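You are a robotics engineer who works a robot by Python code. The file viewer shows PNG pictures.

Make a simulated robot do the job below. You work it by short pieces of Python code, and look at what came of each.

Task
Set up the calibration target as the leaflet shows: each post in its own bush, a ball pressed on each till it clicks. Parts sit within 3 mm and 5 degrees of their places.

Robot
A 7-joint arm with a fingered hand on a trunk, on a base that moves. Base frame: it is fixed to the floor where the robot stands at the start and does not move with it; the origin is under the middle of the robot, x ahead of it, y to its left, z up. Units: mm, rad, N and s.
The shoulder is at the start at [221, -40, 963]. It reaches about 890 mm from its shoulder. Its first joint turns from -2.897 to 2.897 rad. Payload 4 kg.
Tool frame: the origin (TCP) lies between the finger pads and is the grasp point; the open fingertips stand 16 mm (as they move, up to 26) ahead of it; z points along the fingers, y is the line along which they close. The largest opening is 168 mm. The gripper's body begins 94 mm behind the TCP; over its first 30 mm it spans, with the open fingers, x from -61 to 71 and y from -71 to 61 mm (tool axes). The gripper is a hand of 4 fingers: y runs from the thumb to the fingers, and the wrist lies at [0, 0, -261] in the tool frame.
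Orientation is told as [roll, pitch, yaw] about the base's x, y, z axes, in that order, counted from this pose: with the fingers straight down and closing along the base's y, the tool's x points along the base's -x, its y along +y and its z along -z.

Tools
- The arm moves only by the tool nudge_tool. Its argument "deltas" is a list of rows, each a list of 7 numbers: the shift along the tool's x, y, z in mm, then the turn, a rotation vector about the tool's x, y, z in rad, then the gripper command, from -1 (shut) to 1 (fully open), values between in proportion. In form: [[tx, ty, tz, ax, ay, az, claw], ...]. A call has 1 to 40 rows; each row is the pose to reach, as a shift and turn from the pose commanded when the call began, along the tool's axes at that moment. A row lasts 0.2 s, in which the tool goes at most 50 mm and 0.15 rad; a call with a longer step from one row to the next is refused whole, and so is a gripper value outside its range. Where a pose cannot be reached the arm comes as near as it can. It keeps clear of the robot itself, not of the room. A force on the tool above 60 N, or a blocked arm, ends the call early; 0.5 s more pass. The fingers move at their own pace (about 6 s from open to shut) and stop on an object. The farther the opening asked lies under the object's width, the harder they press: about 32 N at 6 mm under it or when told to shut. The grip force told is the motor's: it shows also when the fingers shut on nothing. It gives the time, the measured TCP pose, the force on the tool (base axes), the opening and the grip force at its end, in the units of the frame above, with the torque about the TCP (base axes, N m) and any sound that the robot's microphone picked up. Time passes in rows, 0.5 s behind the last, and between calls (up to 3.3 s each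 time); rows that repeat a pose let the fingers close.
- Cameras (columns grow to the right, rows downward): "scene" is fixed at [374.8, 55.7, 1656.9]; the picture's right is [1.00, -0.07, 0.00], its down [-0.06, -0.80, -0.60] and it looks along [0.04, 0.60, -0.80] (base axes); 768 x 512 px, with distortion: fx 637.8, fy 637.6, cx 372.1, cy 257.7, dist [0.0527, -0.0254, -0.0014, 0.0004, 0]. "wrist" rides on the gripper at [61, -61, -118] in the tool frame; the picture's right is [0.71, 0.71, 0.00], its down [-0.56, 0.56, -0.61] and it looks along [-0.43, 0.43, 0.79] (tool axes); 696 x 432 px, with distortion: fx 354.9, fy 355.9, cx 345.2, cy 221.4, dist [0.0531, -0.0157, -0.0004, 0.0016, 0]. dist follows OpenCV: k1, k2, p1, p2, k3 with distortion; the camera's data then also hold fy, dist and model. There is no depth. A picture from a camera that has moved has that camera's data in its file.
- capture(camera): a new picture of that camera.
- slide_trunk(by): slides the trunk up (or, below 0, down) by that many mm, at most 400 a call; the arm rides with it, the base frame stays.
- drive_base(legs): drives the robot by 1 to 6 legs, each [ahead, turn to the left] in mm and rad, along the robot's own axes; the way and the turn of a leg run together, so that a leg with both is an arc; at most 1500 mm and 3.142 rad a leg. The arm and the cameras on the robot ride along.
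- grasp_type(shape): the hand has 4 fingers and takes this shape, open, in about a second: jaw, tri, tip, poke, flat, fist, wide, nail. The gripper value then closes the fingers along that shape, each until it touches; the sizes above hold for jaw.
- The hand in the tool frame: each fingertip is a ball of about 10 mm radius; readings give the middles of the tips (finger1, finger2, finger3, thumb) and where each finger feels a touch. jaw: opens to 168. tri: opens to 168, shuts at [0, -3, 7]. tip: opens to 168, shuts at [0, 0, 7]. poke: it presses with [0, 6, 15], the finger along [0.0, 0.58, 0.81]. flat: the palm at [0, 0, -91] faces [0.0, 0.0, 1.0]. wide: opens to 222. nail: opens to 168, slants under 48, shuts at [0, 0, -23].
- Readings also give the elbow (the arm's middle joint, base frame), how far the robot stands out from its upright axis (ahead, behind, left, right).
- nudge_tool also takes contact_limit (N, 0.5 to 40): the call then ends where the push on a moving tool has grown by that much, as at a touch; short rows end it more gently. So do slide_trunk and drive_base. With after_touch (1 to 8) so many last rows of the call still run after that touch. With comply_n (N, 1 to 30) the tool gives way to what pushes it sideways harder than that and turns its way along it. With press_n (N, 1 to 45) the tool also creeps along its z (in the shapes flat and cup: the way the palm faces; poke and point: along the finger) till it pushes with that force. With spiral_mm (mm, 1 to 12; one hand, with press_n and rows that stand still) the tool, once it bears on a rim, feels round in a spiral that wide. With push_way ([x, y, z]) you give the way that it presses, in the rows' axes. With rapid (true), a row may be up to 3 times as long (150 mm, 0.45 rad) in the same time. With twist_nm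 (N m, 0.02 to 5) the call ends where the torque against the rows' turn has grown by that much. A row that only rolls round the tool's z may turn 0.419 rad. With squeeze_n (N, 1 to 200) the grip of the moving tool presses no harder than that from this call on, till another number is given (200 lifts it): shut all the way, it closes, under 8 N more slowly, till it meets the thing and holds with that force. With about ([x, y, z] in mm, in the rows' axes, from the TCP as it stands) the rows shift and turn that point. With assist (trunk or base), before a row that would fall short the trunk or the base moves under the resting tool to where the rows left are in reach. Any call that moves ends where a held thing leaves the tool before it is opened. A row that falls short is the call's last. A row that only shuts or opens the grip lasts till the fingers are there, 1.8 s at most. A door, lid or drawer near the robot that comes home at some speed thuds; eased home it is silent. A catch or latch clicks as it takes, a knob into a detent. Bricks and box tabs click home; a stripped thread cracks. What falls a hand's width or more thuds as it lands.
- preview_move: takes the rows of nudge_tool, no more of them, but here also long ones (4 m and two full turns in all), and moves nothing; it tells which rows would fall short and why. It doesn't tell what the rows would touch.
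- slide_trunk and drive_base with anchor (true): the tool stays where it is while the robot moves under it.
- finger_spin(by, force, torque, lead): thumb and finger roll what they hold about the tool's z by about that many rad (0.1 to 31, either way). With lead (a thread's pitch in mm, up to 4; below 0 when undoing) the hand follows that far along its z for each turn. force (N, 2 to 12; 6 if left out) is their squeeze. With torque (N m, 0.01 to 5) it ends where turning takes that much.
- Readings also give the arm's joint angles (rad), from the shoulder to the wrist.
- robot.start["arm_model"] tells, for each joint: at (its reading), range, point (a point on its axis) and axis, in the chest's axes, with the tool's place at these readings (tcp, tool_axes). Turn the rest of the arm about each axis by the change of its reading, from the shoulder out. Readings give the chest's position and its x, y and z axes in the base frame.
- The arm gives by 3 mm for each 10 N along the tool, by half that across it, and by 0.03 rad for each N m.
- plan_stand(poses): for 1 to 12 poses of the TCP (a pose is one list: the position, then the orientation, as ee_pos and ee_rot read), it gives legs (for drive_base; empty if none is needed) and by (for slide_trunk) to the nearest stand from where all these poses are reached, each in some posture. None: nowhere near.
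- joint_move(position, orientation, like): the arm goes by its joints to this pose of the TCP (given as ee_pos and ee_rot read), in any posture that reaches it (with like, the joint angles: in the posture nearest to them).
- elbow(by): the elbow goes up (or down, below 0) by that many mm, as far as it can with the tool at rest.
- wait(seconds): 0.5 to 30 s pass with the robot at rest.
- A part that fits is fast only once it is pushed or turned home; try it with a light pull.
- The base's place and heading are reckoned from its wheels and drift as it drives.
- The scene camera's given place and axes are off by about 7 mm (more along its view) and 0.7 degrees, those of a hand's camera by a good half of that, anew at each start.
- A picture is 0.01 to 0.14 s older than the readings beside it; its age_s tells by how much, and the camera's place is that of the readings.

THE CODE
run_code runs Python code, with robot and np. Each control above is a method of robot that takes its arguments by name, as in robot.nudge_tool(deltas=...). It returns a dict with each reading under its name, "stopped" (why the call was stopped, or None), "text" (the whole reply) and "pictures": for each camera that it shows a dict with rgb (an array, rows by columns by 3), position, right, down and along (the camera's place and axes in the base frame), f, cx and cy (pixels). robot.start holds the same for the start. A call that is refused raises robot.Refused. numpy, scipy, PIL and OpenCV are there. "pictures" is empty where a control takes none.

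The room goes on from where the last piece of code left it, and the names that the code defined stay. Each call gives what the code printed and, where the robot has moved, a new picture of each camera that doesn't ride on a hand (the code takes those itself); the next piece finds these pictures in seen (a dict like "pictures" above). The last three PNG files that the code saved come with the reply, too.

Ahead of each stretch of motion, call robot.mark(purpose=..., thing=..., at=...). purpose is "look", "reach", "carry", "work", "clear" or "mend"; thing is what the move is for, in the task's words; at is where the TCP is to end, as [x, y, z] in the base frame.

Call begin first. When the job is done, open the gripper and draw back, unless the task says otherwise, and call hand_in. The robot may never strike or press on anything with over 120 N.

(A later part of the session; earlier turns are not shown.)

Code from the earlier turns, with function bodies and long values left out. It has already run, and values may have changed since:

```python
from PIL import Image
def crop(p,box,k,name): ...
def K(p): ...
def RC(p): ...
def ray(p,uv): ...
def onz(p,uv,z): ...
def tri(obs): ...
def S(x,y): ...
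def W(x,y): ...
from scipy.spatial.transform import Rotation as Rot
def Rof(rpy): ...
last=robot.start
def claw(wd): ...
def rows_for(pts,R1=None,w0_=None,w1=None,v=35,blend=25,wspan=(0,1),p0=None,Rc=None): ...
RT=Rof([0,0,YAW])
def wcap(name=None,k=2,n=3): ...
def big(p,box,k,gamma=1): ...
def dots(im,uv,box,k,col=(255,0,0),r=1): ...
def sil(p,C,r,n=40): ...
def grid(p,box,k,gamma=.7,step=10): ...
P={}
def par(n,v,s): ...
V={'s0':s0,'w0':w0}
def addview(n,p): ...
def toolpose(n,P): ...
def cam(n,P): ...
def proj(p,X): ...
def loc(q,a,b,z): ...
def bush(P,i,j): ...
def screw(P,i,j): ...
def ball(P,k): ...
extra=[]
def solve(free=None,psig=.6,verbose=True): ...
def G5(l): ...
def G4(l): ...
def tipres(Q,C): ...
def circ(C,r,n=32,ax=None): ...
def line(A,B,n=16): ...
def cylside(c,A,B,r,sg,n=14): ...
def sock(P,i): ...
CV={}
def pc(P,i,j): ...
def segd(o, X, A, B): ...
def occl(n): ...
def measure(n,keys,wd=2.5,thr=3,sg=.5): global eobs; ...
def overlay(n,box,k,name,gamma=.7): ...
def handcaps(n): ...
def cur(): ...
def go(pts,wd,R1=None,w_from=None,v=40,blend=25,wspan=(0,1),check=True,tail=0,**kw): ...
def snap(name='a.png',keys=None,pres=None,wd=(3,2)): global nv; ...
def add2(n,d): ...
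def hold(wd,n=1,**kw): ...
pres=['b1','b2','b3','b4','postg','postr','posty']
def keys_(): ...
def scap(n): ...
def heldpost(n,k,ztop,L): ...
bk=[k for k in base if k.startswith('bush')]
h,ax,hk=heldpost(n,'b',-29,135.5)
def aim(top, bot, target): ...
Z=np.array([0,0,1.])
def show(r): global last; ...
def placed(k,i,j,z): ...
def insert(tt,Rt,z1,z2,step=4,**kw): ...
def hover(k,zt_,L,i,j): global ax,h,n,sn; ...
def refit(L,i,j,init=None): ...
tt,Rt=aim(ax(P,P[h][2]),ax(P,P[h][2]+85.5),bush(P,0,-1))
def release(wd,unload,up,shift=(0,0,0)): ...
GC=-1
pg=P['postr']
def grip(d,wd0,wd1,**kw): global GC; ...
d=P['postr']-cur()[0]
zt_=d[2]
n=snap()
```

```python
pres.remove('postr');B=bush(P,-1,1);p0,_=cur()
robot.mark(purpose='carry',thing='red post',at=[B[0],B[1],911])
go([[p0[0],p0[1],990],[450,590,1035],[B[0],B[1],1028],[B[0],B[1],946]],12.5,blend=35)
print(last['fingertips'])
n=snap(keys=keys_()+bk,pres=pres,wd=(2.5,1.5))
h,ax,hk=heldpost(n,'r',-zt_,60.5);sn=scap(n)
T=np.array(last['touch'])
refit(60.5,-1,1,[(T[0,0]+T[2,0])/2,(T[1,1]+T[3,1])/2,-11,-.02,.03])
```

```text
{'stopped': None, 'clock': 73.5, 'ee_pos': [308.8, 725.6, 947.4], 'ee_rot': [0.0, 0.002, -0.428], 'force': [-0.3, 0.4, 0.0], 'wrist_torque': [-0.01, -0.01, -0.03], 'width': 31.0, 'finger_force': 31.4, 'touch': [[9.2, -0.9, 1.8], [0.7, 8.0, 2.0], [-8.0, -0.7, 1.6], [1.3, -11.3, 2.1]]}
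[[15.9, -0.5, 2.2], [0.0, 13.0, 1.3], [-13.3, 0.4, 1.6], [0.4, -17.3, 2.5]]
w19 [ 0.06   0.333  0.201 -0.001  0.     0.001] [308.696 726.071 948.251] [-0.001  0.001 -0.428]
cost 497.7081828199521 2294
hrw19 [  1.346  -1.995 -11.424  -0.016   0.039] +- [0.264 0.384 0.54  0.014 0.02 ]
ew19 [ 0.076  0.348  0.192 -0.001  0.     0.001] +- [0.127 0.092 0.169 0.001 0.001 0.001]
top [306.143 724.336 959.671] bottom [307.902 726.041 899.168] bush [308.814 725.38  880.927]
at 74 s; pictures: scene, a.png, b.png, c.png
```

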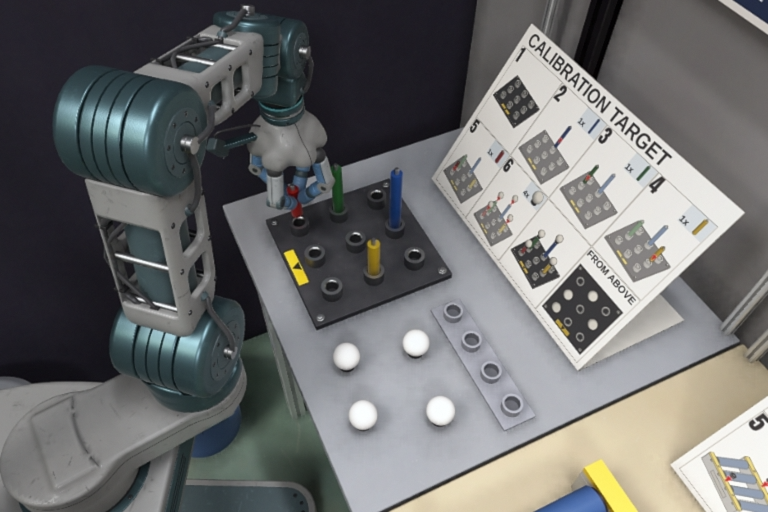

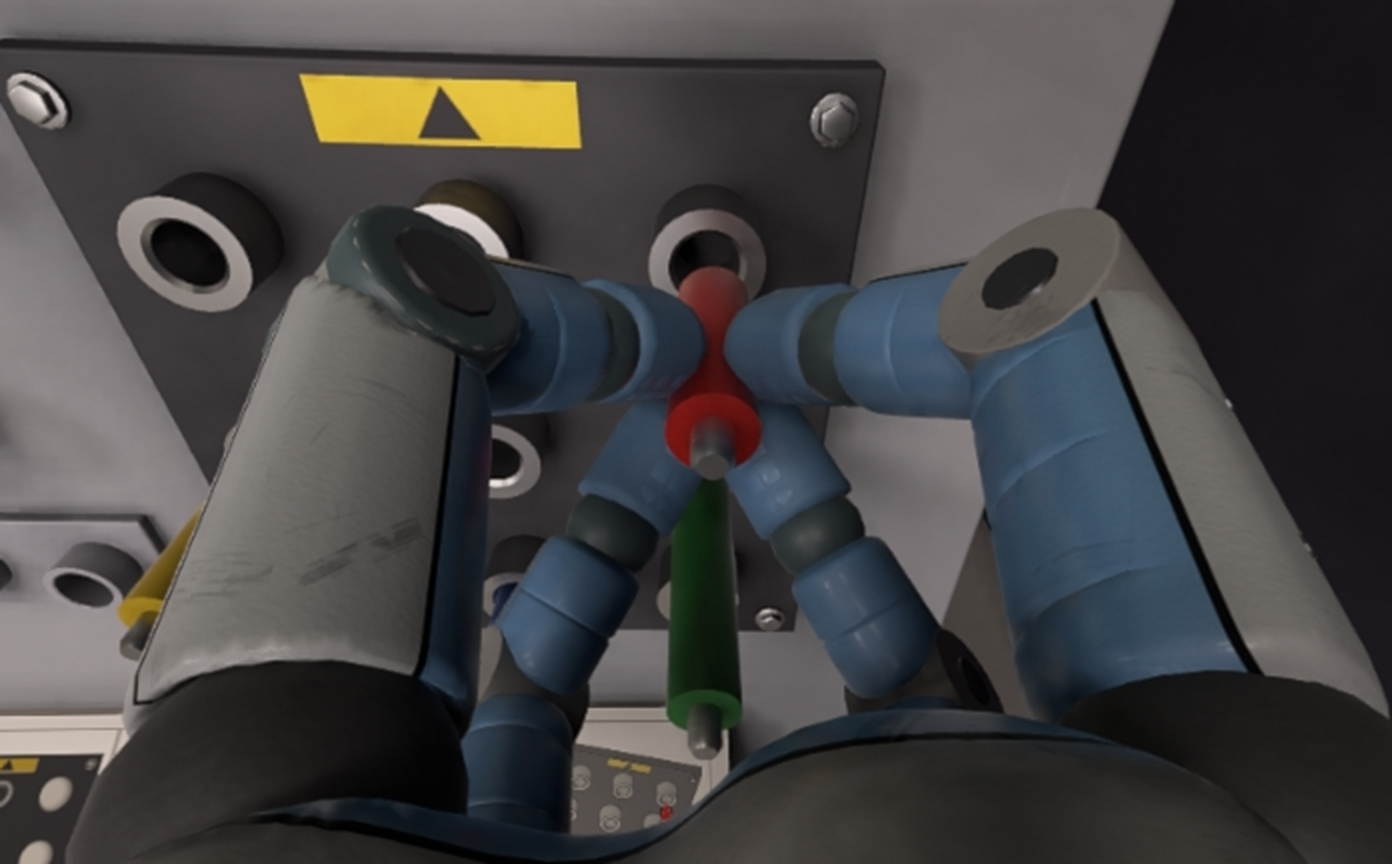

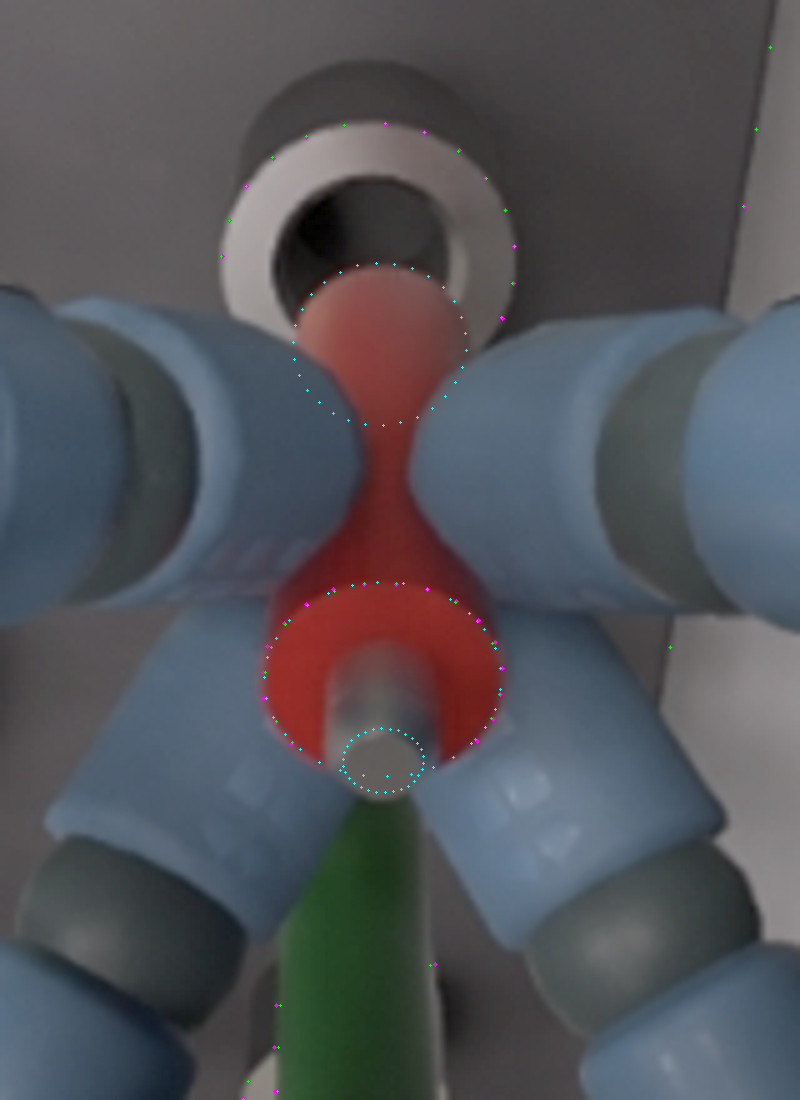

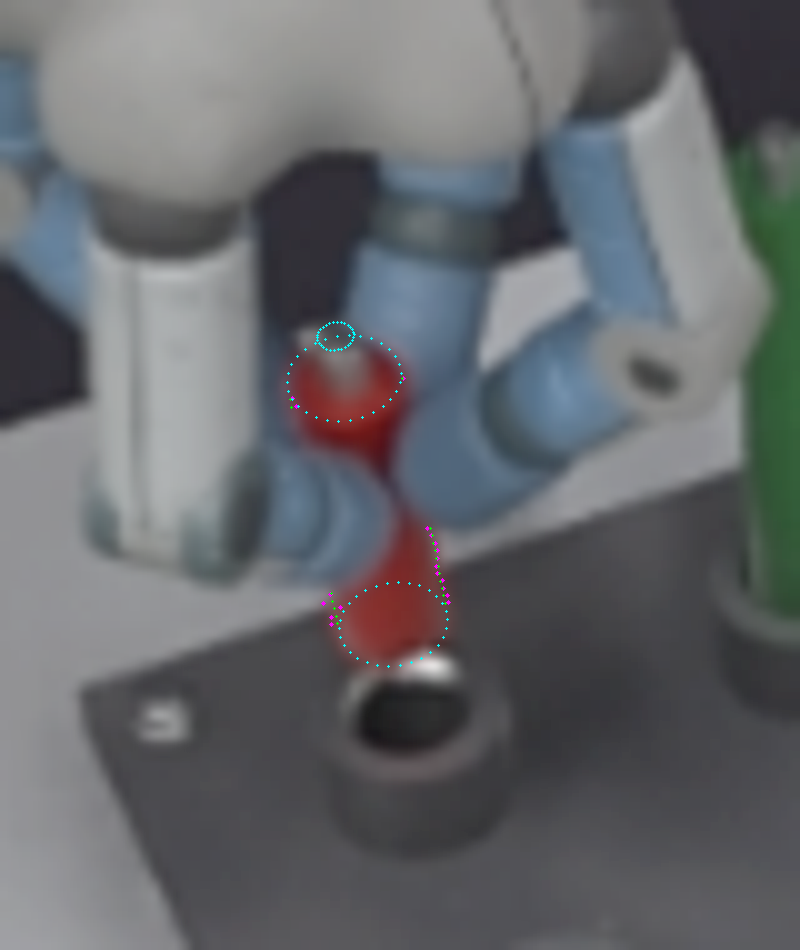

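```python
def insert(tt,Rt,z1,z2,step=4,**kw):
    p0,Rc=cur();rv=Rot.from_matrix(Rc.T@Rt).as_rotvec();rows=[]
    for u in(.3,.7,1): rows.append([*map(float,Rc.T@(tt+z1*Z-p0)*u),*map(float,rv*u),GC])
    for z in np.linspace(z1,z2,int(np.ceil((z1-z2)/step))+1)[1:]: rows.append([*map(float,Rc.T@(tt+z*Z-p0)),*map(float,rv),GC])
    r=robot.nudge_tool(deltas=rows,**kw);show(r);print('depth',tt[2]-r['ee_pos'][2],'aim',tt);return r
tt,Rt=aim(ax(P,P[h][2]),ax(P,P[h][2]+60.5),bush(P,-1,1))
r=insert(tt,Rt,7,-26,contact_limit=10)
n=snap(keys=keys_()+bk,pres=pres,wd=(2.5,1.5))
crop(V['w15'],(0,100,140,220),8,'b.png')
crop(V['w0'],(270,185,440,310),6,'c.png')
```

```text
{'stopped': "stopped in row 12: the force on the tool changed by as much as was asked; the commanded pose now lies on the row's line, as far along as the tool got", 'clock': 76.6, 'ee_pos': [310.8, 726.8, 909.8], 'ee_rot': [-0.036, 0.015, -0.429], 'force': [-0.6, 0.3, 0.5], 'wrist_torque': [-0.04, 0.0, -0.03], 'width': 30.9, 'finger_force': 31.8, 'touch': [[10.4, -1.3, 2.3], [1.1, 6.9, 0.9], [-8.1, -1.2, 2.5], [0.5, -11.7, 1.4]]}
depth 20.13616002636138 aim [311.049 726.805 929.936]
w20 [-0.149 -0.203  0.594 -0.001 -0.     0.   ] [310.457 726.472 910.449] [-0.037  0.015 -0.428]
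at 77 s; pictures: scene, a.png, b.png, c.png
```

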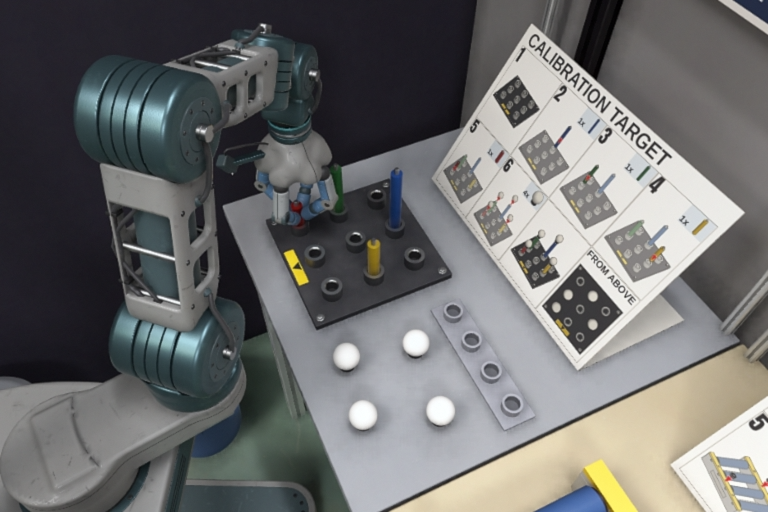

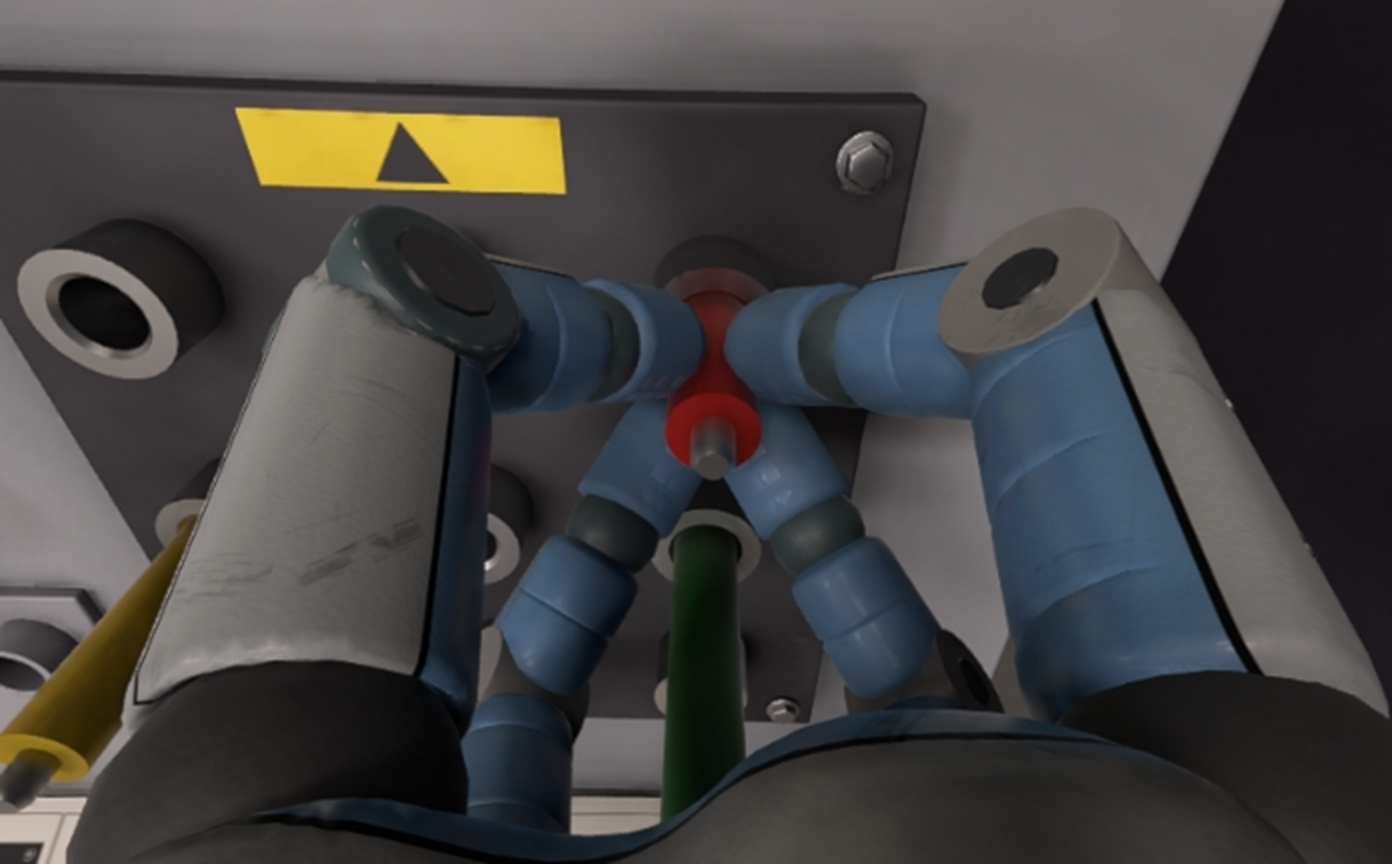

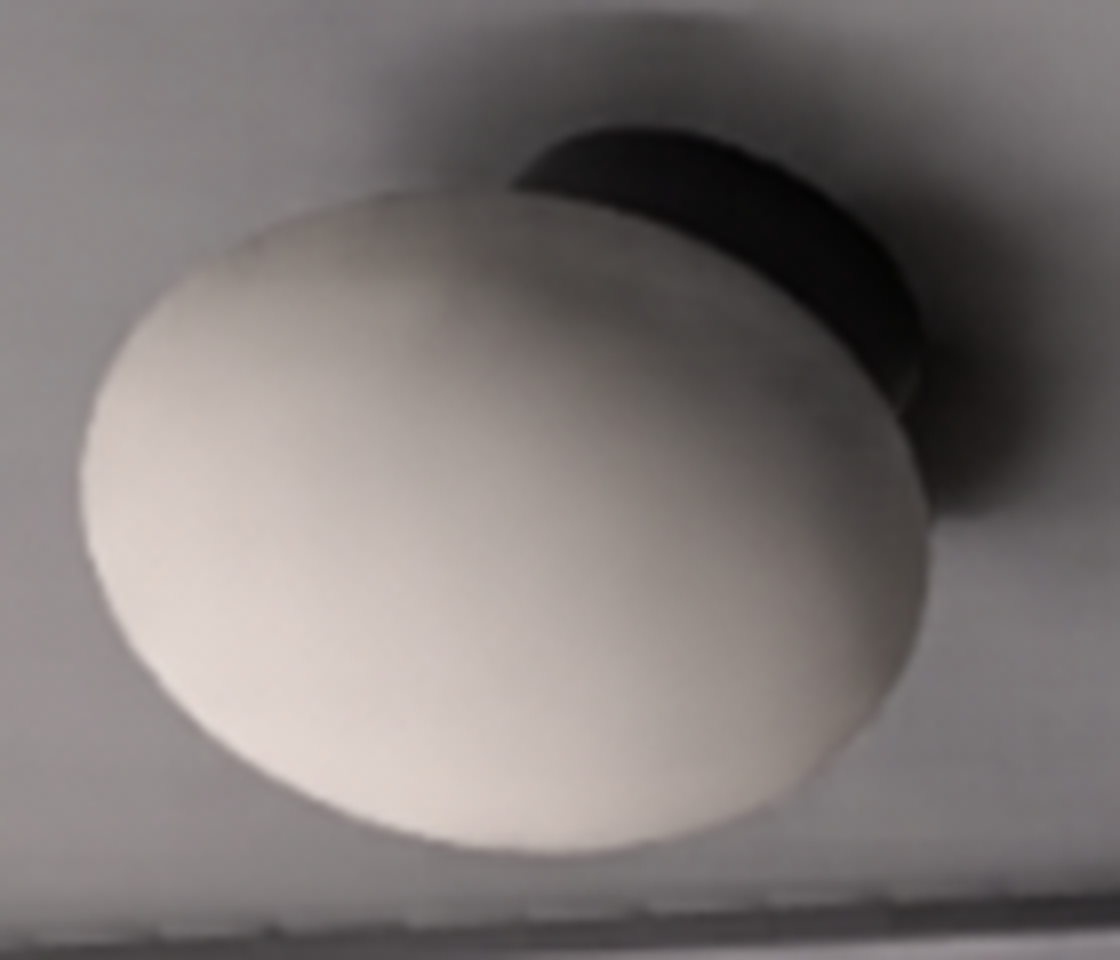

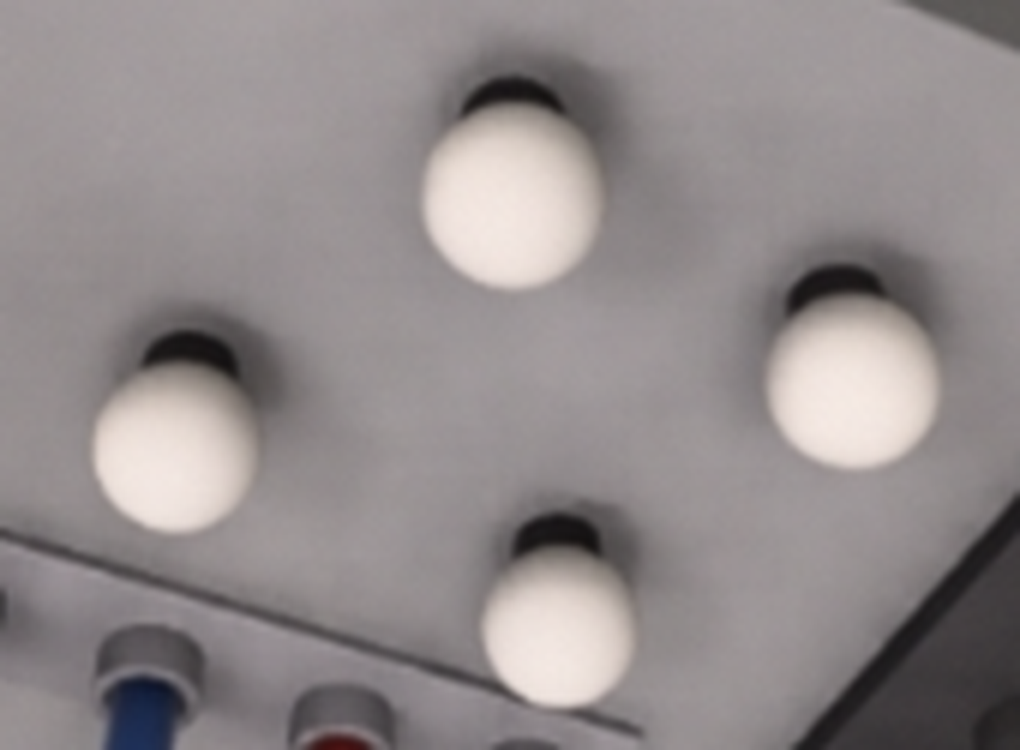

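```python
robot.mark(purpose='clear',thing='red post',at=[309,725,975])
release(52,0,65,[-1,-1,0])
placed('r',-1,1,921)
n=snap('b.png',keys=keys_()+bk,pres=pres,wd=(2.5,1.5))
# all posts rise by the same amount from rack to plate
extra.append(lambda Q,C:np.diff([Q['post'+k.upper()][2]-Q['post'+k][2] for k in 'bgyr'])/.3)
solve(verbose=['postB','postG','postY','postR','postb','postg','posty','postr','b1','b2','b3','b4','balld','plate','mount','postd'])
print([bush(P,*q) for q in((1,0),(0,1),(0,-1),(-1,1))])
pg=ball(P,'b1');p0,_=cur()
robot.mark(purpose='reach',thing='ball for the red post',at=[pg[0],pg[1],pg[2]+7])
go([[p0[0],p0[1]-15,992],[pg[0],pg[1],960],[pg[0],pg[1],pg[2]+8]],54,blend=30,v=38)
n=snap(keys=keys_()+bk,pres=pres,wd=(5,2));solve(['e'+n,'b1']);print(cur()[0]-ball(P,'b1'))
overlay(n,(260,80,460,300),5,'c.png')
```

```text
{'stopped': None, 'clock': 78.9, 'ee_pos': [311.7, 726.2, 973.7], 'ee_rot': [-0.004, 0.002, -0.428], 'force': [0.0, 0.0, -0.5], 'wrist_torque': [-0.01, -0.01, 0.0], 'width': 52.8, 'finger_force': 0.1}
w21 [-0.472  0.465  0.322  0.001  0.001 -0.   ] [311.143 726.15  974.68 ] [-0.003  0.004 -0.428]
cost 576.0955755283851 2734
mount [-6.1539, 0.0023, 2.4301, 0.0028, -0.0031, -0.001] +- [0.214 0.227 0.493 0.001 0.001 0.001]
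plate [398.363 683.266   0.346 859.738  69.779 880.706 102.647] +- [0.279 0.196 0.001 0.556 0.067 0.517 0.177]
postg [534.239 542.424 964.03 ] +- [0.293 0.212 0.523]
postr [552.621 491.387 914.032] +- [0.315 0.236 0.594]
postb [570.673 440.541 989.497] +- [0.355 0.244 0.569]
posty [588.901 389.774 939.667] +- [0.368 0.256 0.601]
postd [8.742 9.374 4.   ] +- [0.015 0.226 2.   ]
b1 [370.872 475.627] +- [0.321 0.278]
b2 [471.038 488.653] +- [0.307 0.233]
b3 [387.772 386.913] +- [0.353 0.272]
b4 [490.433 384.086] +- [0.364 0.264]
balld [875.476  18.489] +- [0.552 0.037]
postB [463.257 706.892 996.332] +- [0.367 0.251 0.648]
postG [374.978 748.972 970.735] +- [0.346 0.243 0.574]
postY [421.56  617.176 946.648] +- [0.485 0.283 0.699]
postR [308.931 725.233 921.127] +- [0.401 0.276 0.755]
[array([464.016, 706.907, 880.706]), array([374.722, 748.919, 880.706]), array([422.003, 617.613, 880.706]), array([309.069, 725.279, 880.706])]
{'stopped': None, 'clock': 82.3, 'ee_pos': [370.1, 475.5, 881.8], 'ee_rot': [0.002, -0.002, -0.427], 'force': [0.4, 0.4, 0.0], 'wrist_torque': [-0.01, 0.01, 0.0], 'width': 55.1, 'finger_force': 0.0}
w22 [-0.303  0.171  0.983  0.    -0.002 -0.001] [369.25  475.656 883.159] [ 0.002 -0.003 -0.429]
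cost 579.2179171722721 2551
ew22 [-0.161  0.134  0.948  0.    -0.002 -0.001] +- [0.176 0.11  0.237 0.001 0.001 0.001]
b1 [371.011 475.575] +- [0.078 0.086]
[-1.619  0.045  7.648]
at 82 s; pictures: scene, b.png, a.png, c.png
```

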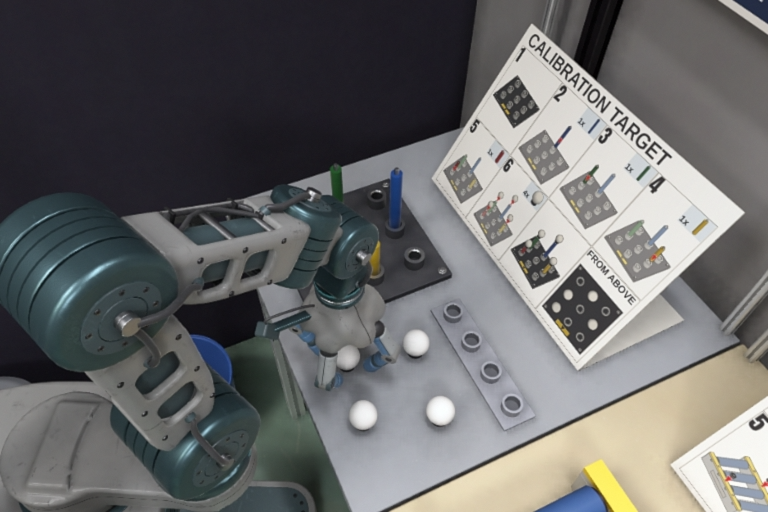

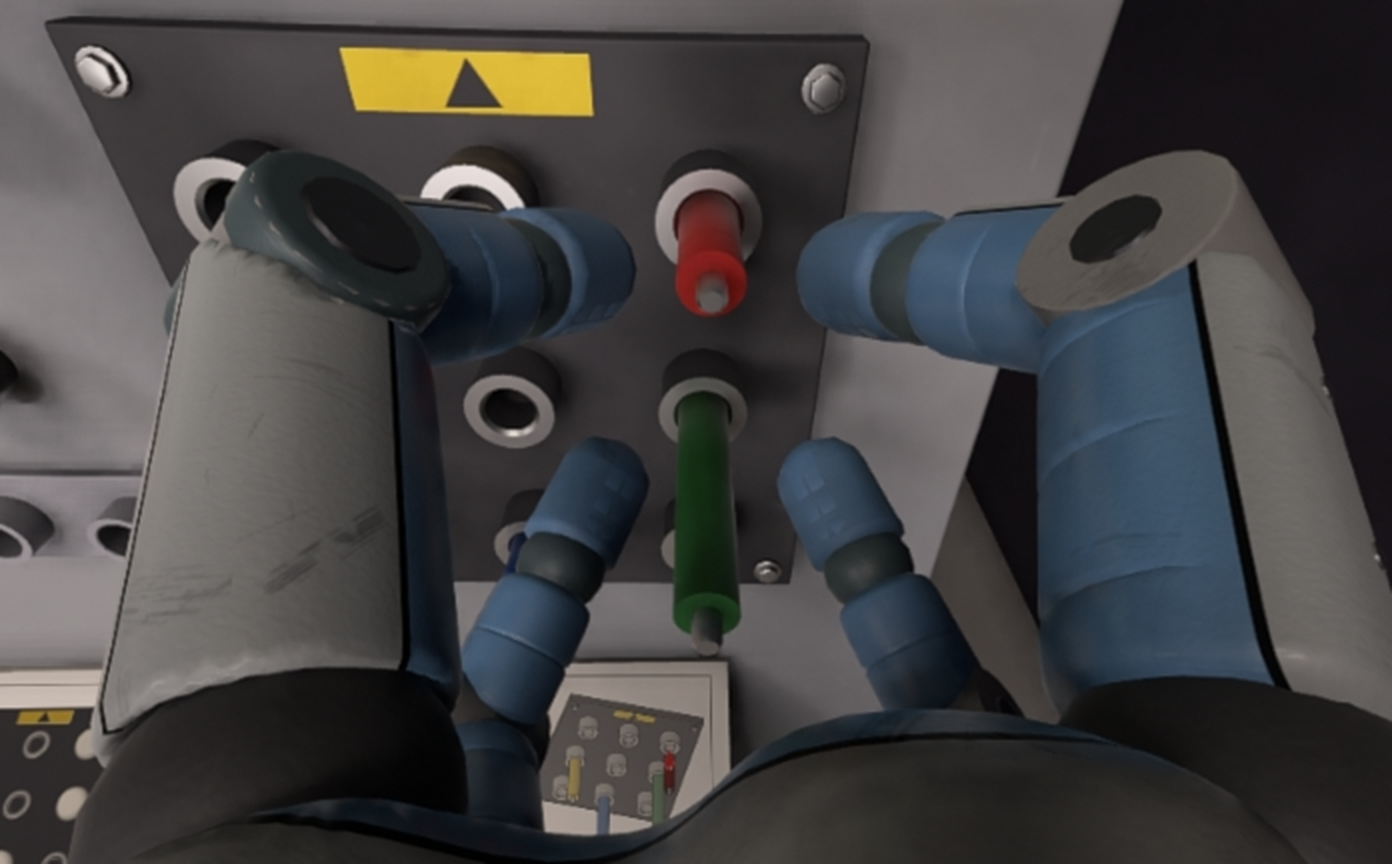

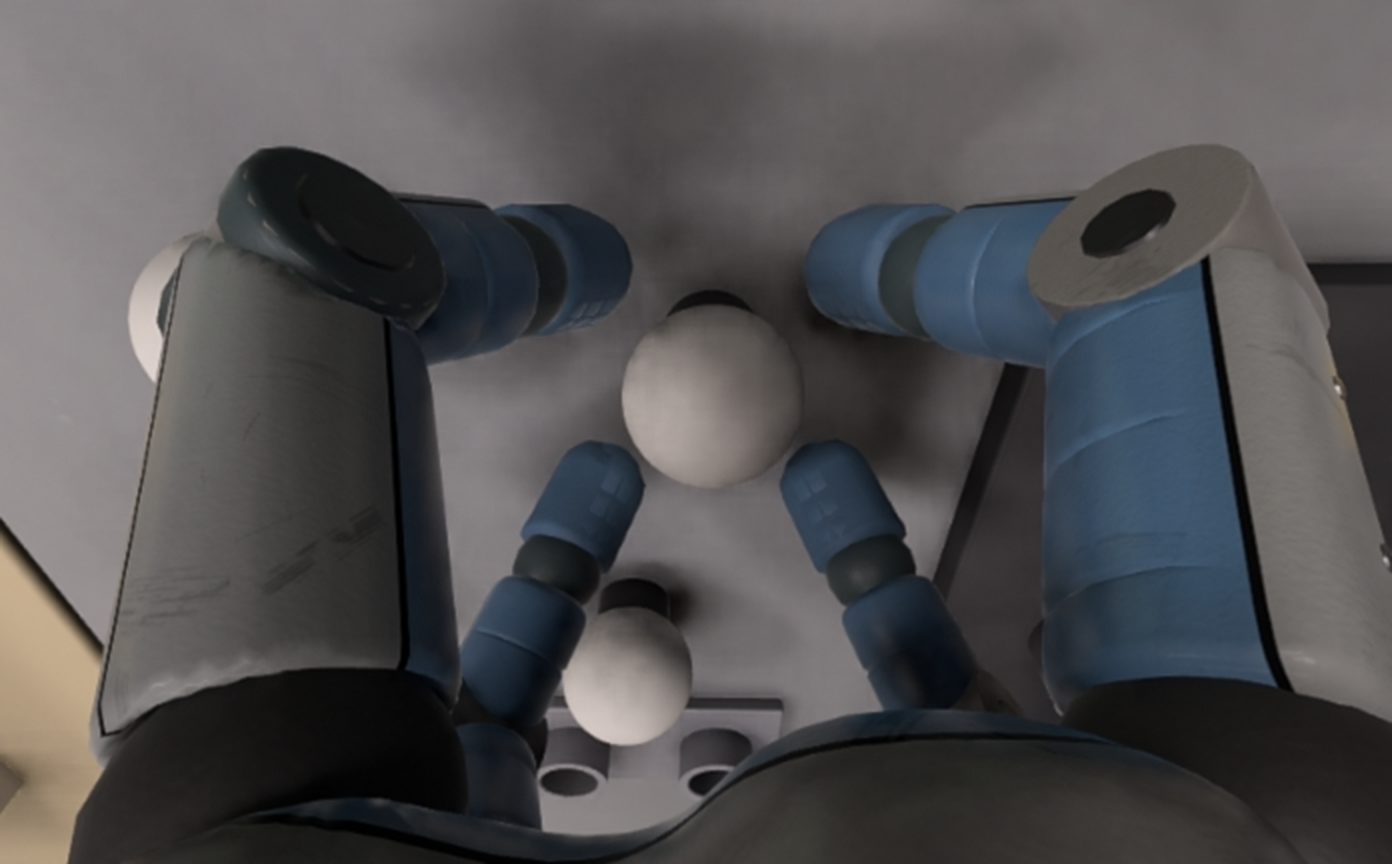

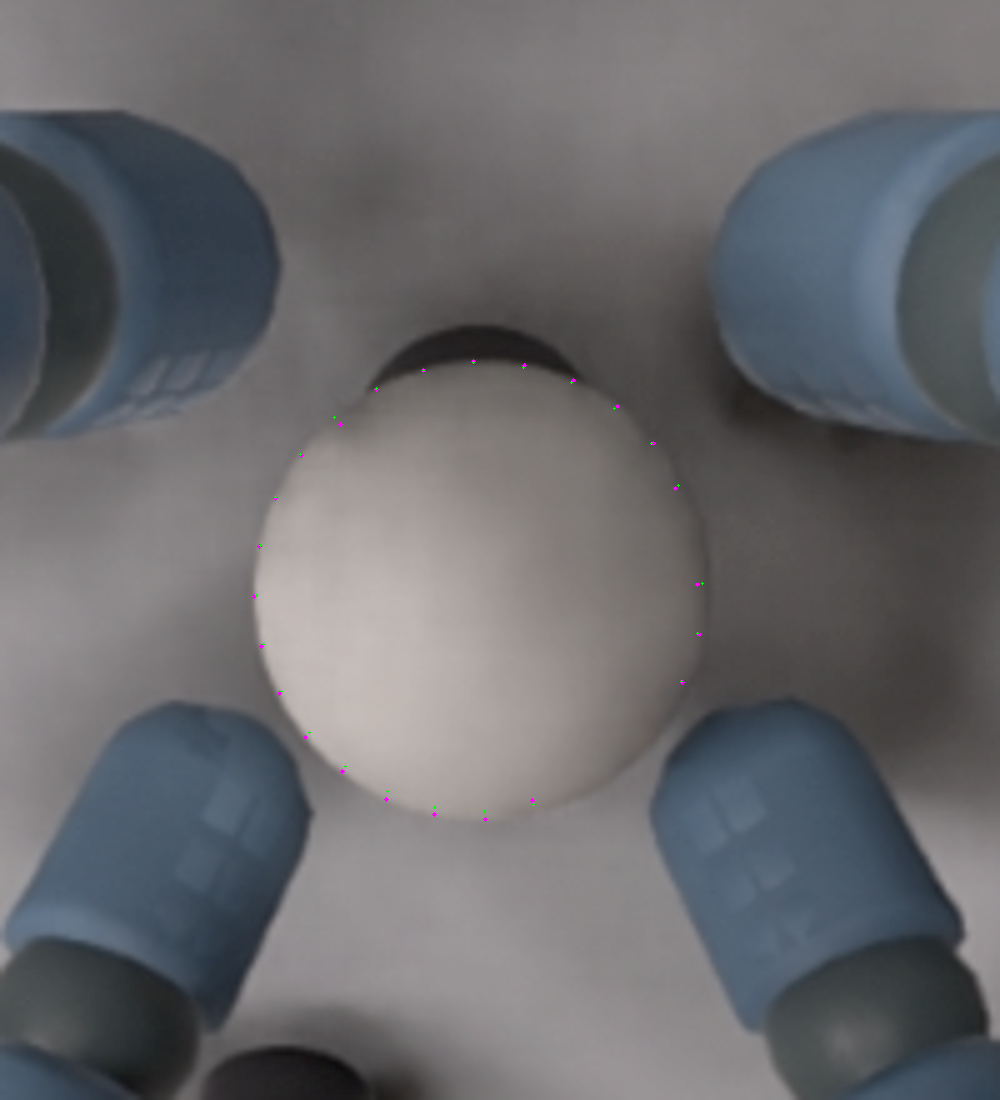

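```python
def grip(d,wd1=0,**kw):
    global GC;GC=claw(wd1)
    _,Rc=cur();v=[*map(float,Rc.T@np.array(d))]
    r=robot.nudge_tool(deltas=[v+[0,0,0,claw(last['width'])]]+[v+[0,0,0,GC]]*2,**kw);show(r);print(r['fingertips']);return r
n_pre=n
d=ball(P,'b1')-cur()[0];d[2]=0
r=grip(d*.65)
pres.remove('b1')
n=snap(keys=keys_()+bk,pres=pres,wd=(3,2))
Image.fromarray(np.hstack([big(V[q],(290,120,425,260),5,.6) for q in(n_pre,n)])).save('b.png')
```

```text
{'stopped': None, 'clock': 84.2, 'ee_pos': [370.9, 475.2, 882.3], 'ee_rot': [0.002, -0.001, -0.427], 'force': [0.1, 0.0, -0.4], 'mean force': [-0.04, 0.24, -0.01], 'wrist_torque': [0.02, 0.02, -0.03], 'width': 35.7, 'finger_force': 31.9, 'touch': [[17.1, -0.2, 4.1], [-0.9, 17.7, 4.9], [-17.6, -0.4, 4.8], [-0.3, -18.4, 4.2]]}
[[24.5, -0.1, 5.4], [0.5, 25.2, 6.1], [-24.1, -0.1, 6.0], [0.3, -25.7, 4.6]]
w23 [ 0.09   0.283  0.712  0.001 -0.001 -0.001] [370.612 474.869 882.652] [ 0.003 -0.002 -0.428]
at 84 s; pictures: scene, a.png, b.png
```

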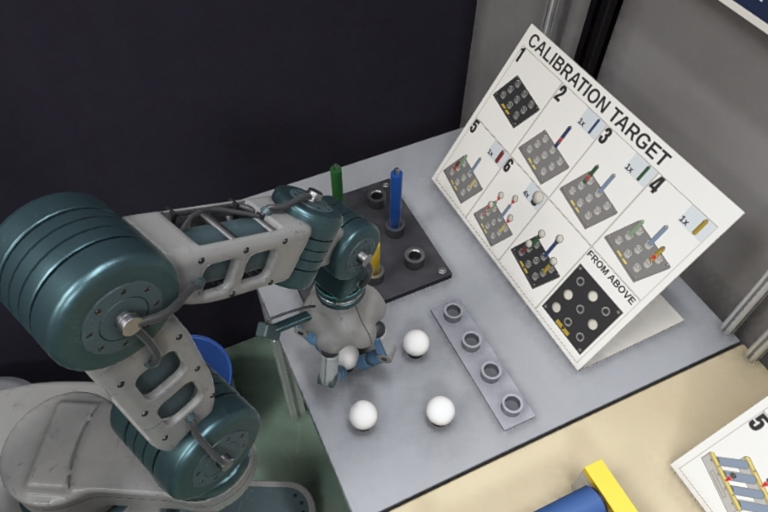

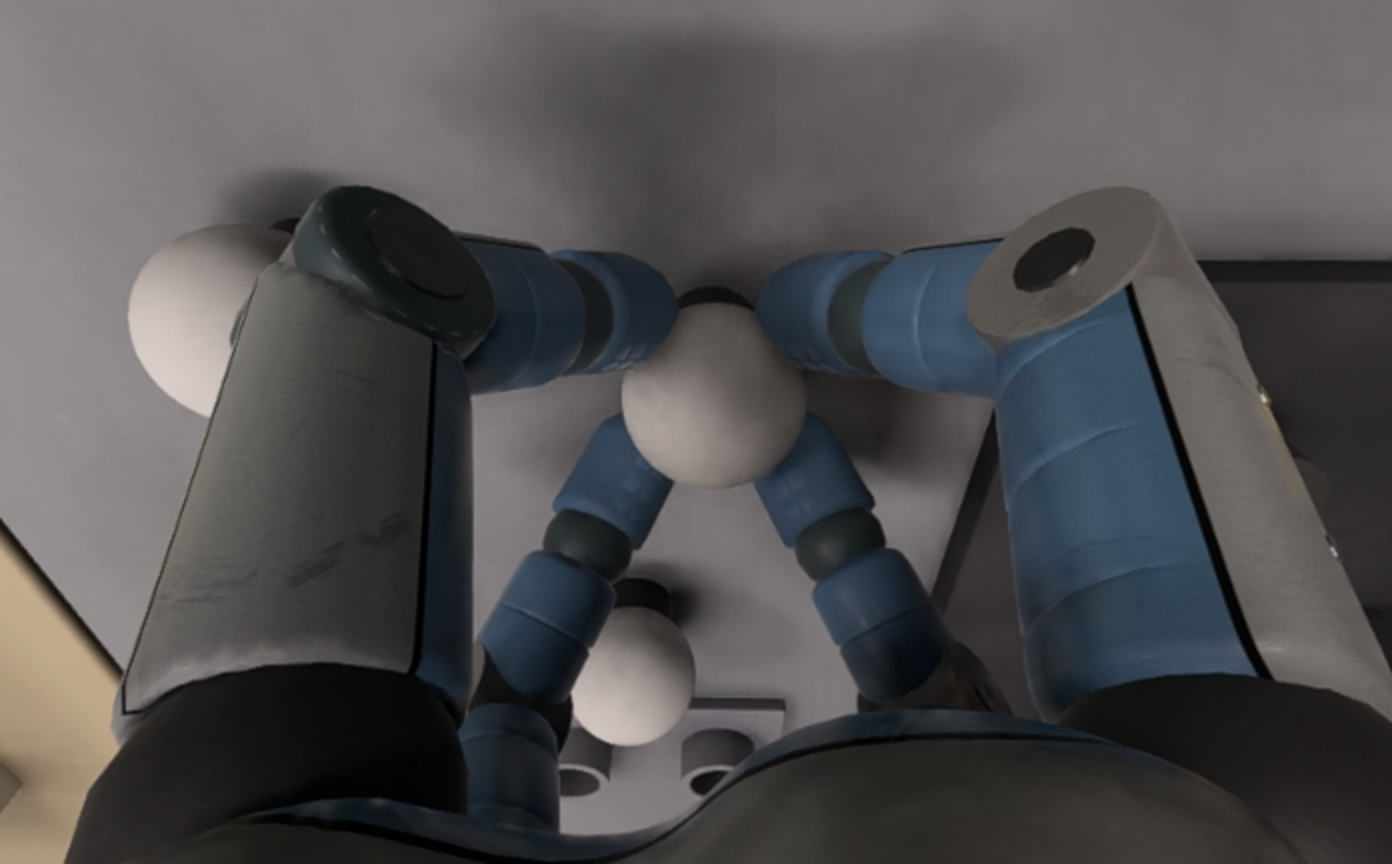

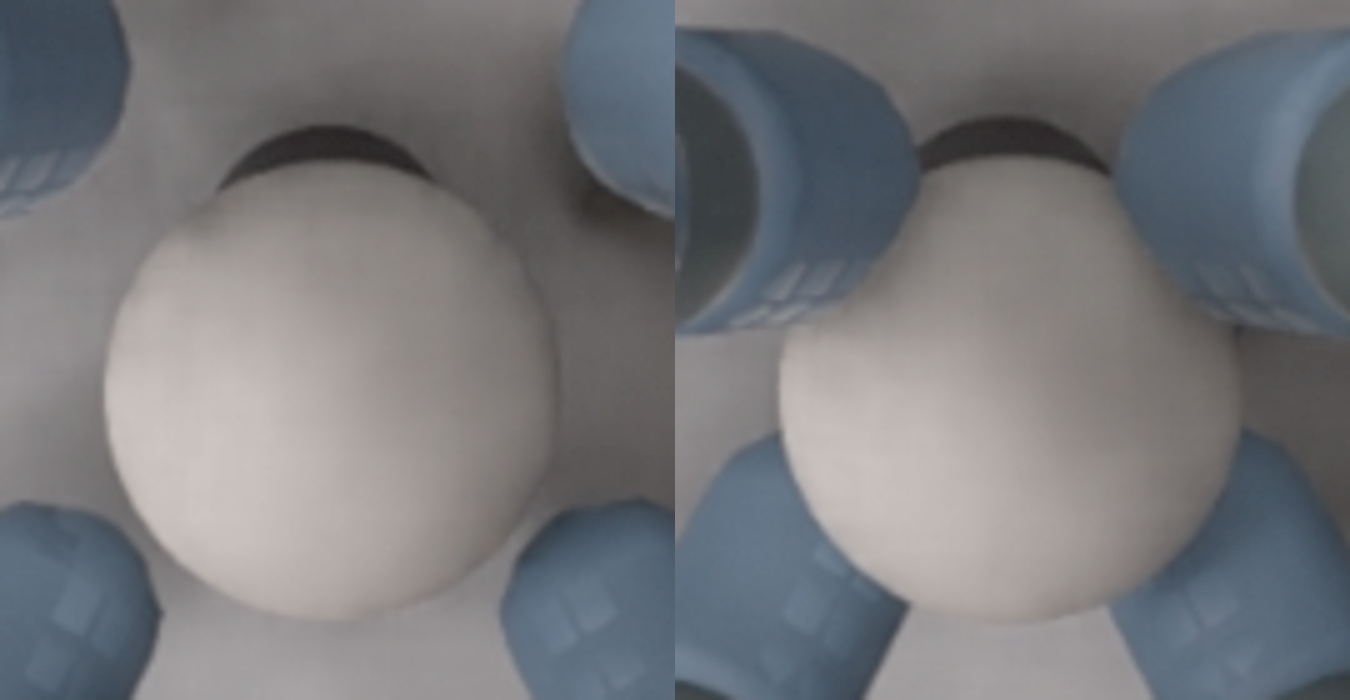

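```python
Tg=P['postR'];p0,_=cur()
robot.mark(purpose='carry',thing='ball for the red post',at=[Tg[0],Tg[1],954])
go([[p0[0],p0[1],960],[320,660,1002],[Tg[0],Tg[1],1000],[Tg[0],Tg[1],974]],0,blend=30)
n=snap(keys=[k for k in keys_()+bk if not k.startswith('postR')],pres=pres,wd=(2.5,1.5));sn=scap(n)
# collar geometry from the standing balls
par('col',[25.5,12],[3,3])
def arc(c,C,r,axv,span=1.0,m=15):
    d=c['position']-C;d=d-axv*(d@axv);d/=np.linalg.norm(d);e=np.cross(axv,d);t=np.linspace(-span,span,m)[:,None]
    return C+r*(np.cos(t)*d+np.sin(t)*e)
for k in('b1','b2','b3','b4'): CV[k+'_col']=lambda P,c,k=k:arc(c,ball(P,k)-P['col'][0]*Z,P['col'][1],Z,.8)
for wd in(4,2):
    for vn,ks in(('w15',['b2']),('w14',['b2']),('w22',['b1','b2']),('w23',['b2']),('w0',['b1','b2','b3','b4'])): measure(vn,[k+'_col' for k in ks],wd if vn!='w0' else 1.5)
    solve(['col'])
overlay('w22',(260,120,460,340),5,'b.png')
u,v=proj(cam(sn,P),Tg)[0].astype(int);Image.fromarray(big(V[sn],(u-45,v-55,u+45,v+35),10,.7)).save('c.png')
```

```text
{'stopped': None, 'clock': 87.5, 'ee_pos': [311.3, 724.9, 974.5], 'ee_rot': [0.002, -0.002, -0.427], 'force': [0.3, 0.1, -0.5], 'wrist_torque': [0.0, 0.0, -0.01], 'width': 35.7, 'finger_force': 31.6, 'touch': [[18.4, 0.1, 3.8], [0.2, 18.9, 4.8], [-17.4, 0.5, 5.8], [0.1, -18.7, 3.4]]}
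w24 [-0.03  -0.237  0.79  -0.     0.001 -0.   ] [310.416 724.929 975.317] [ 0.002 -0.001 -0.428]
cost 637.5133807344852 2786
col [26.612 11.207] +- [0.186 0.127]
cost 640.5943752455186 2788
col [26.558 11.252] +- [0.187 0.129]
at 88 s; pictures: scene, a.png, b.png, c.png
```

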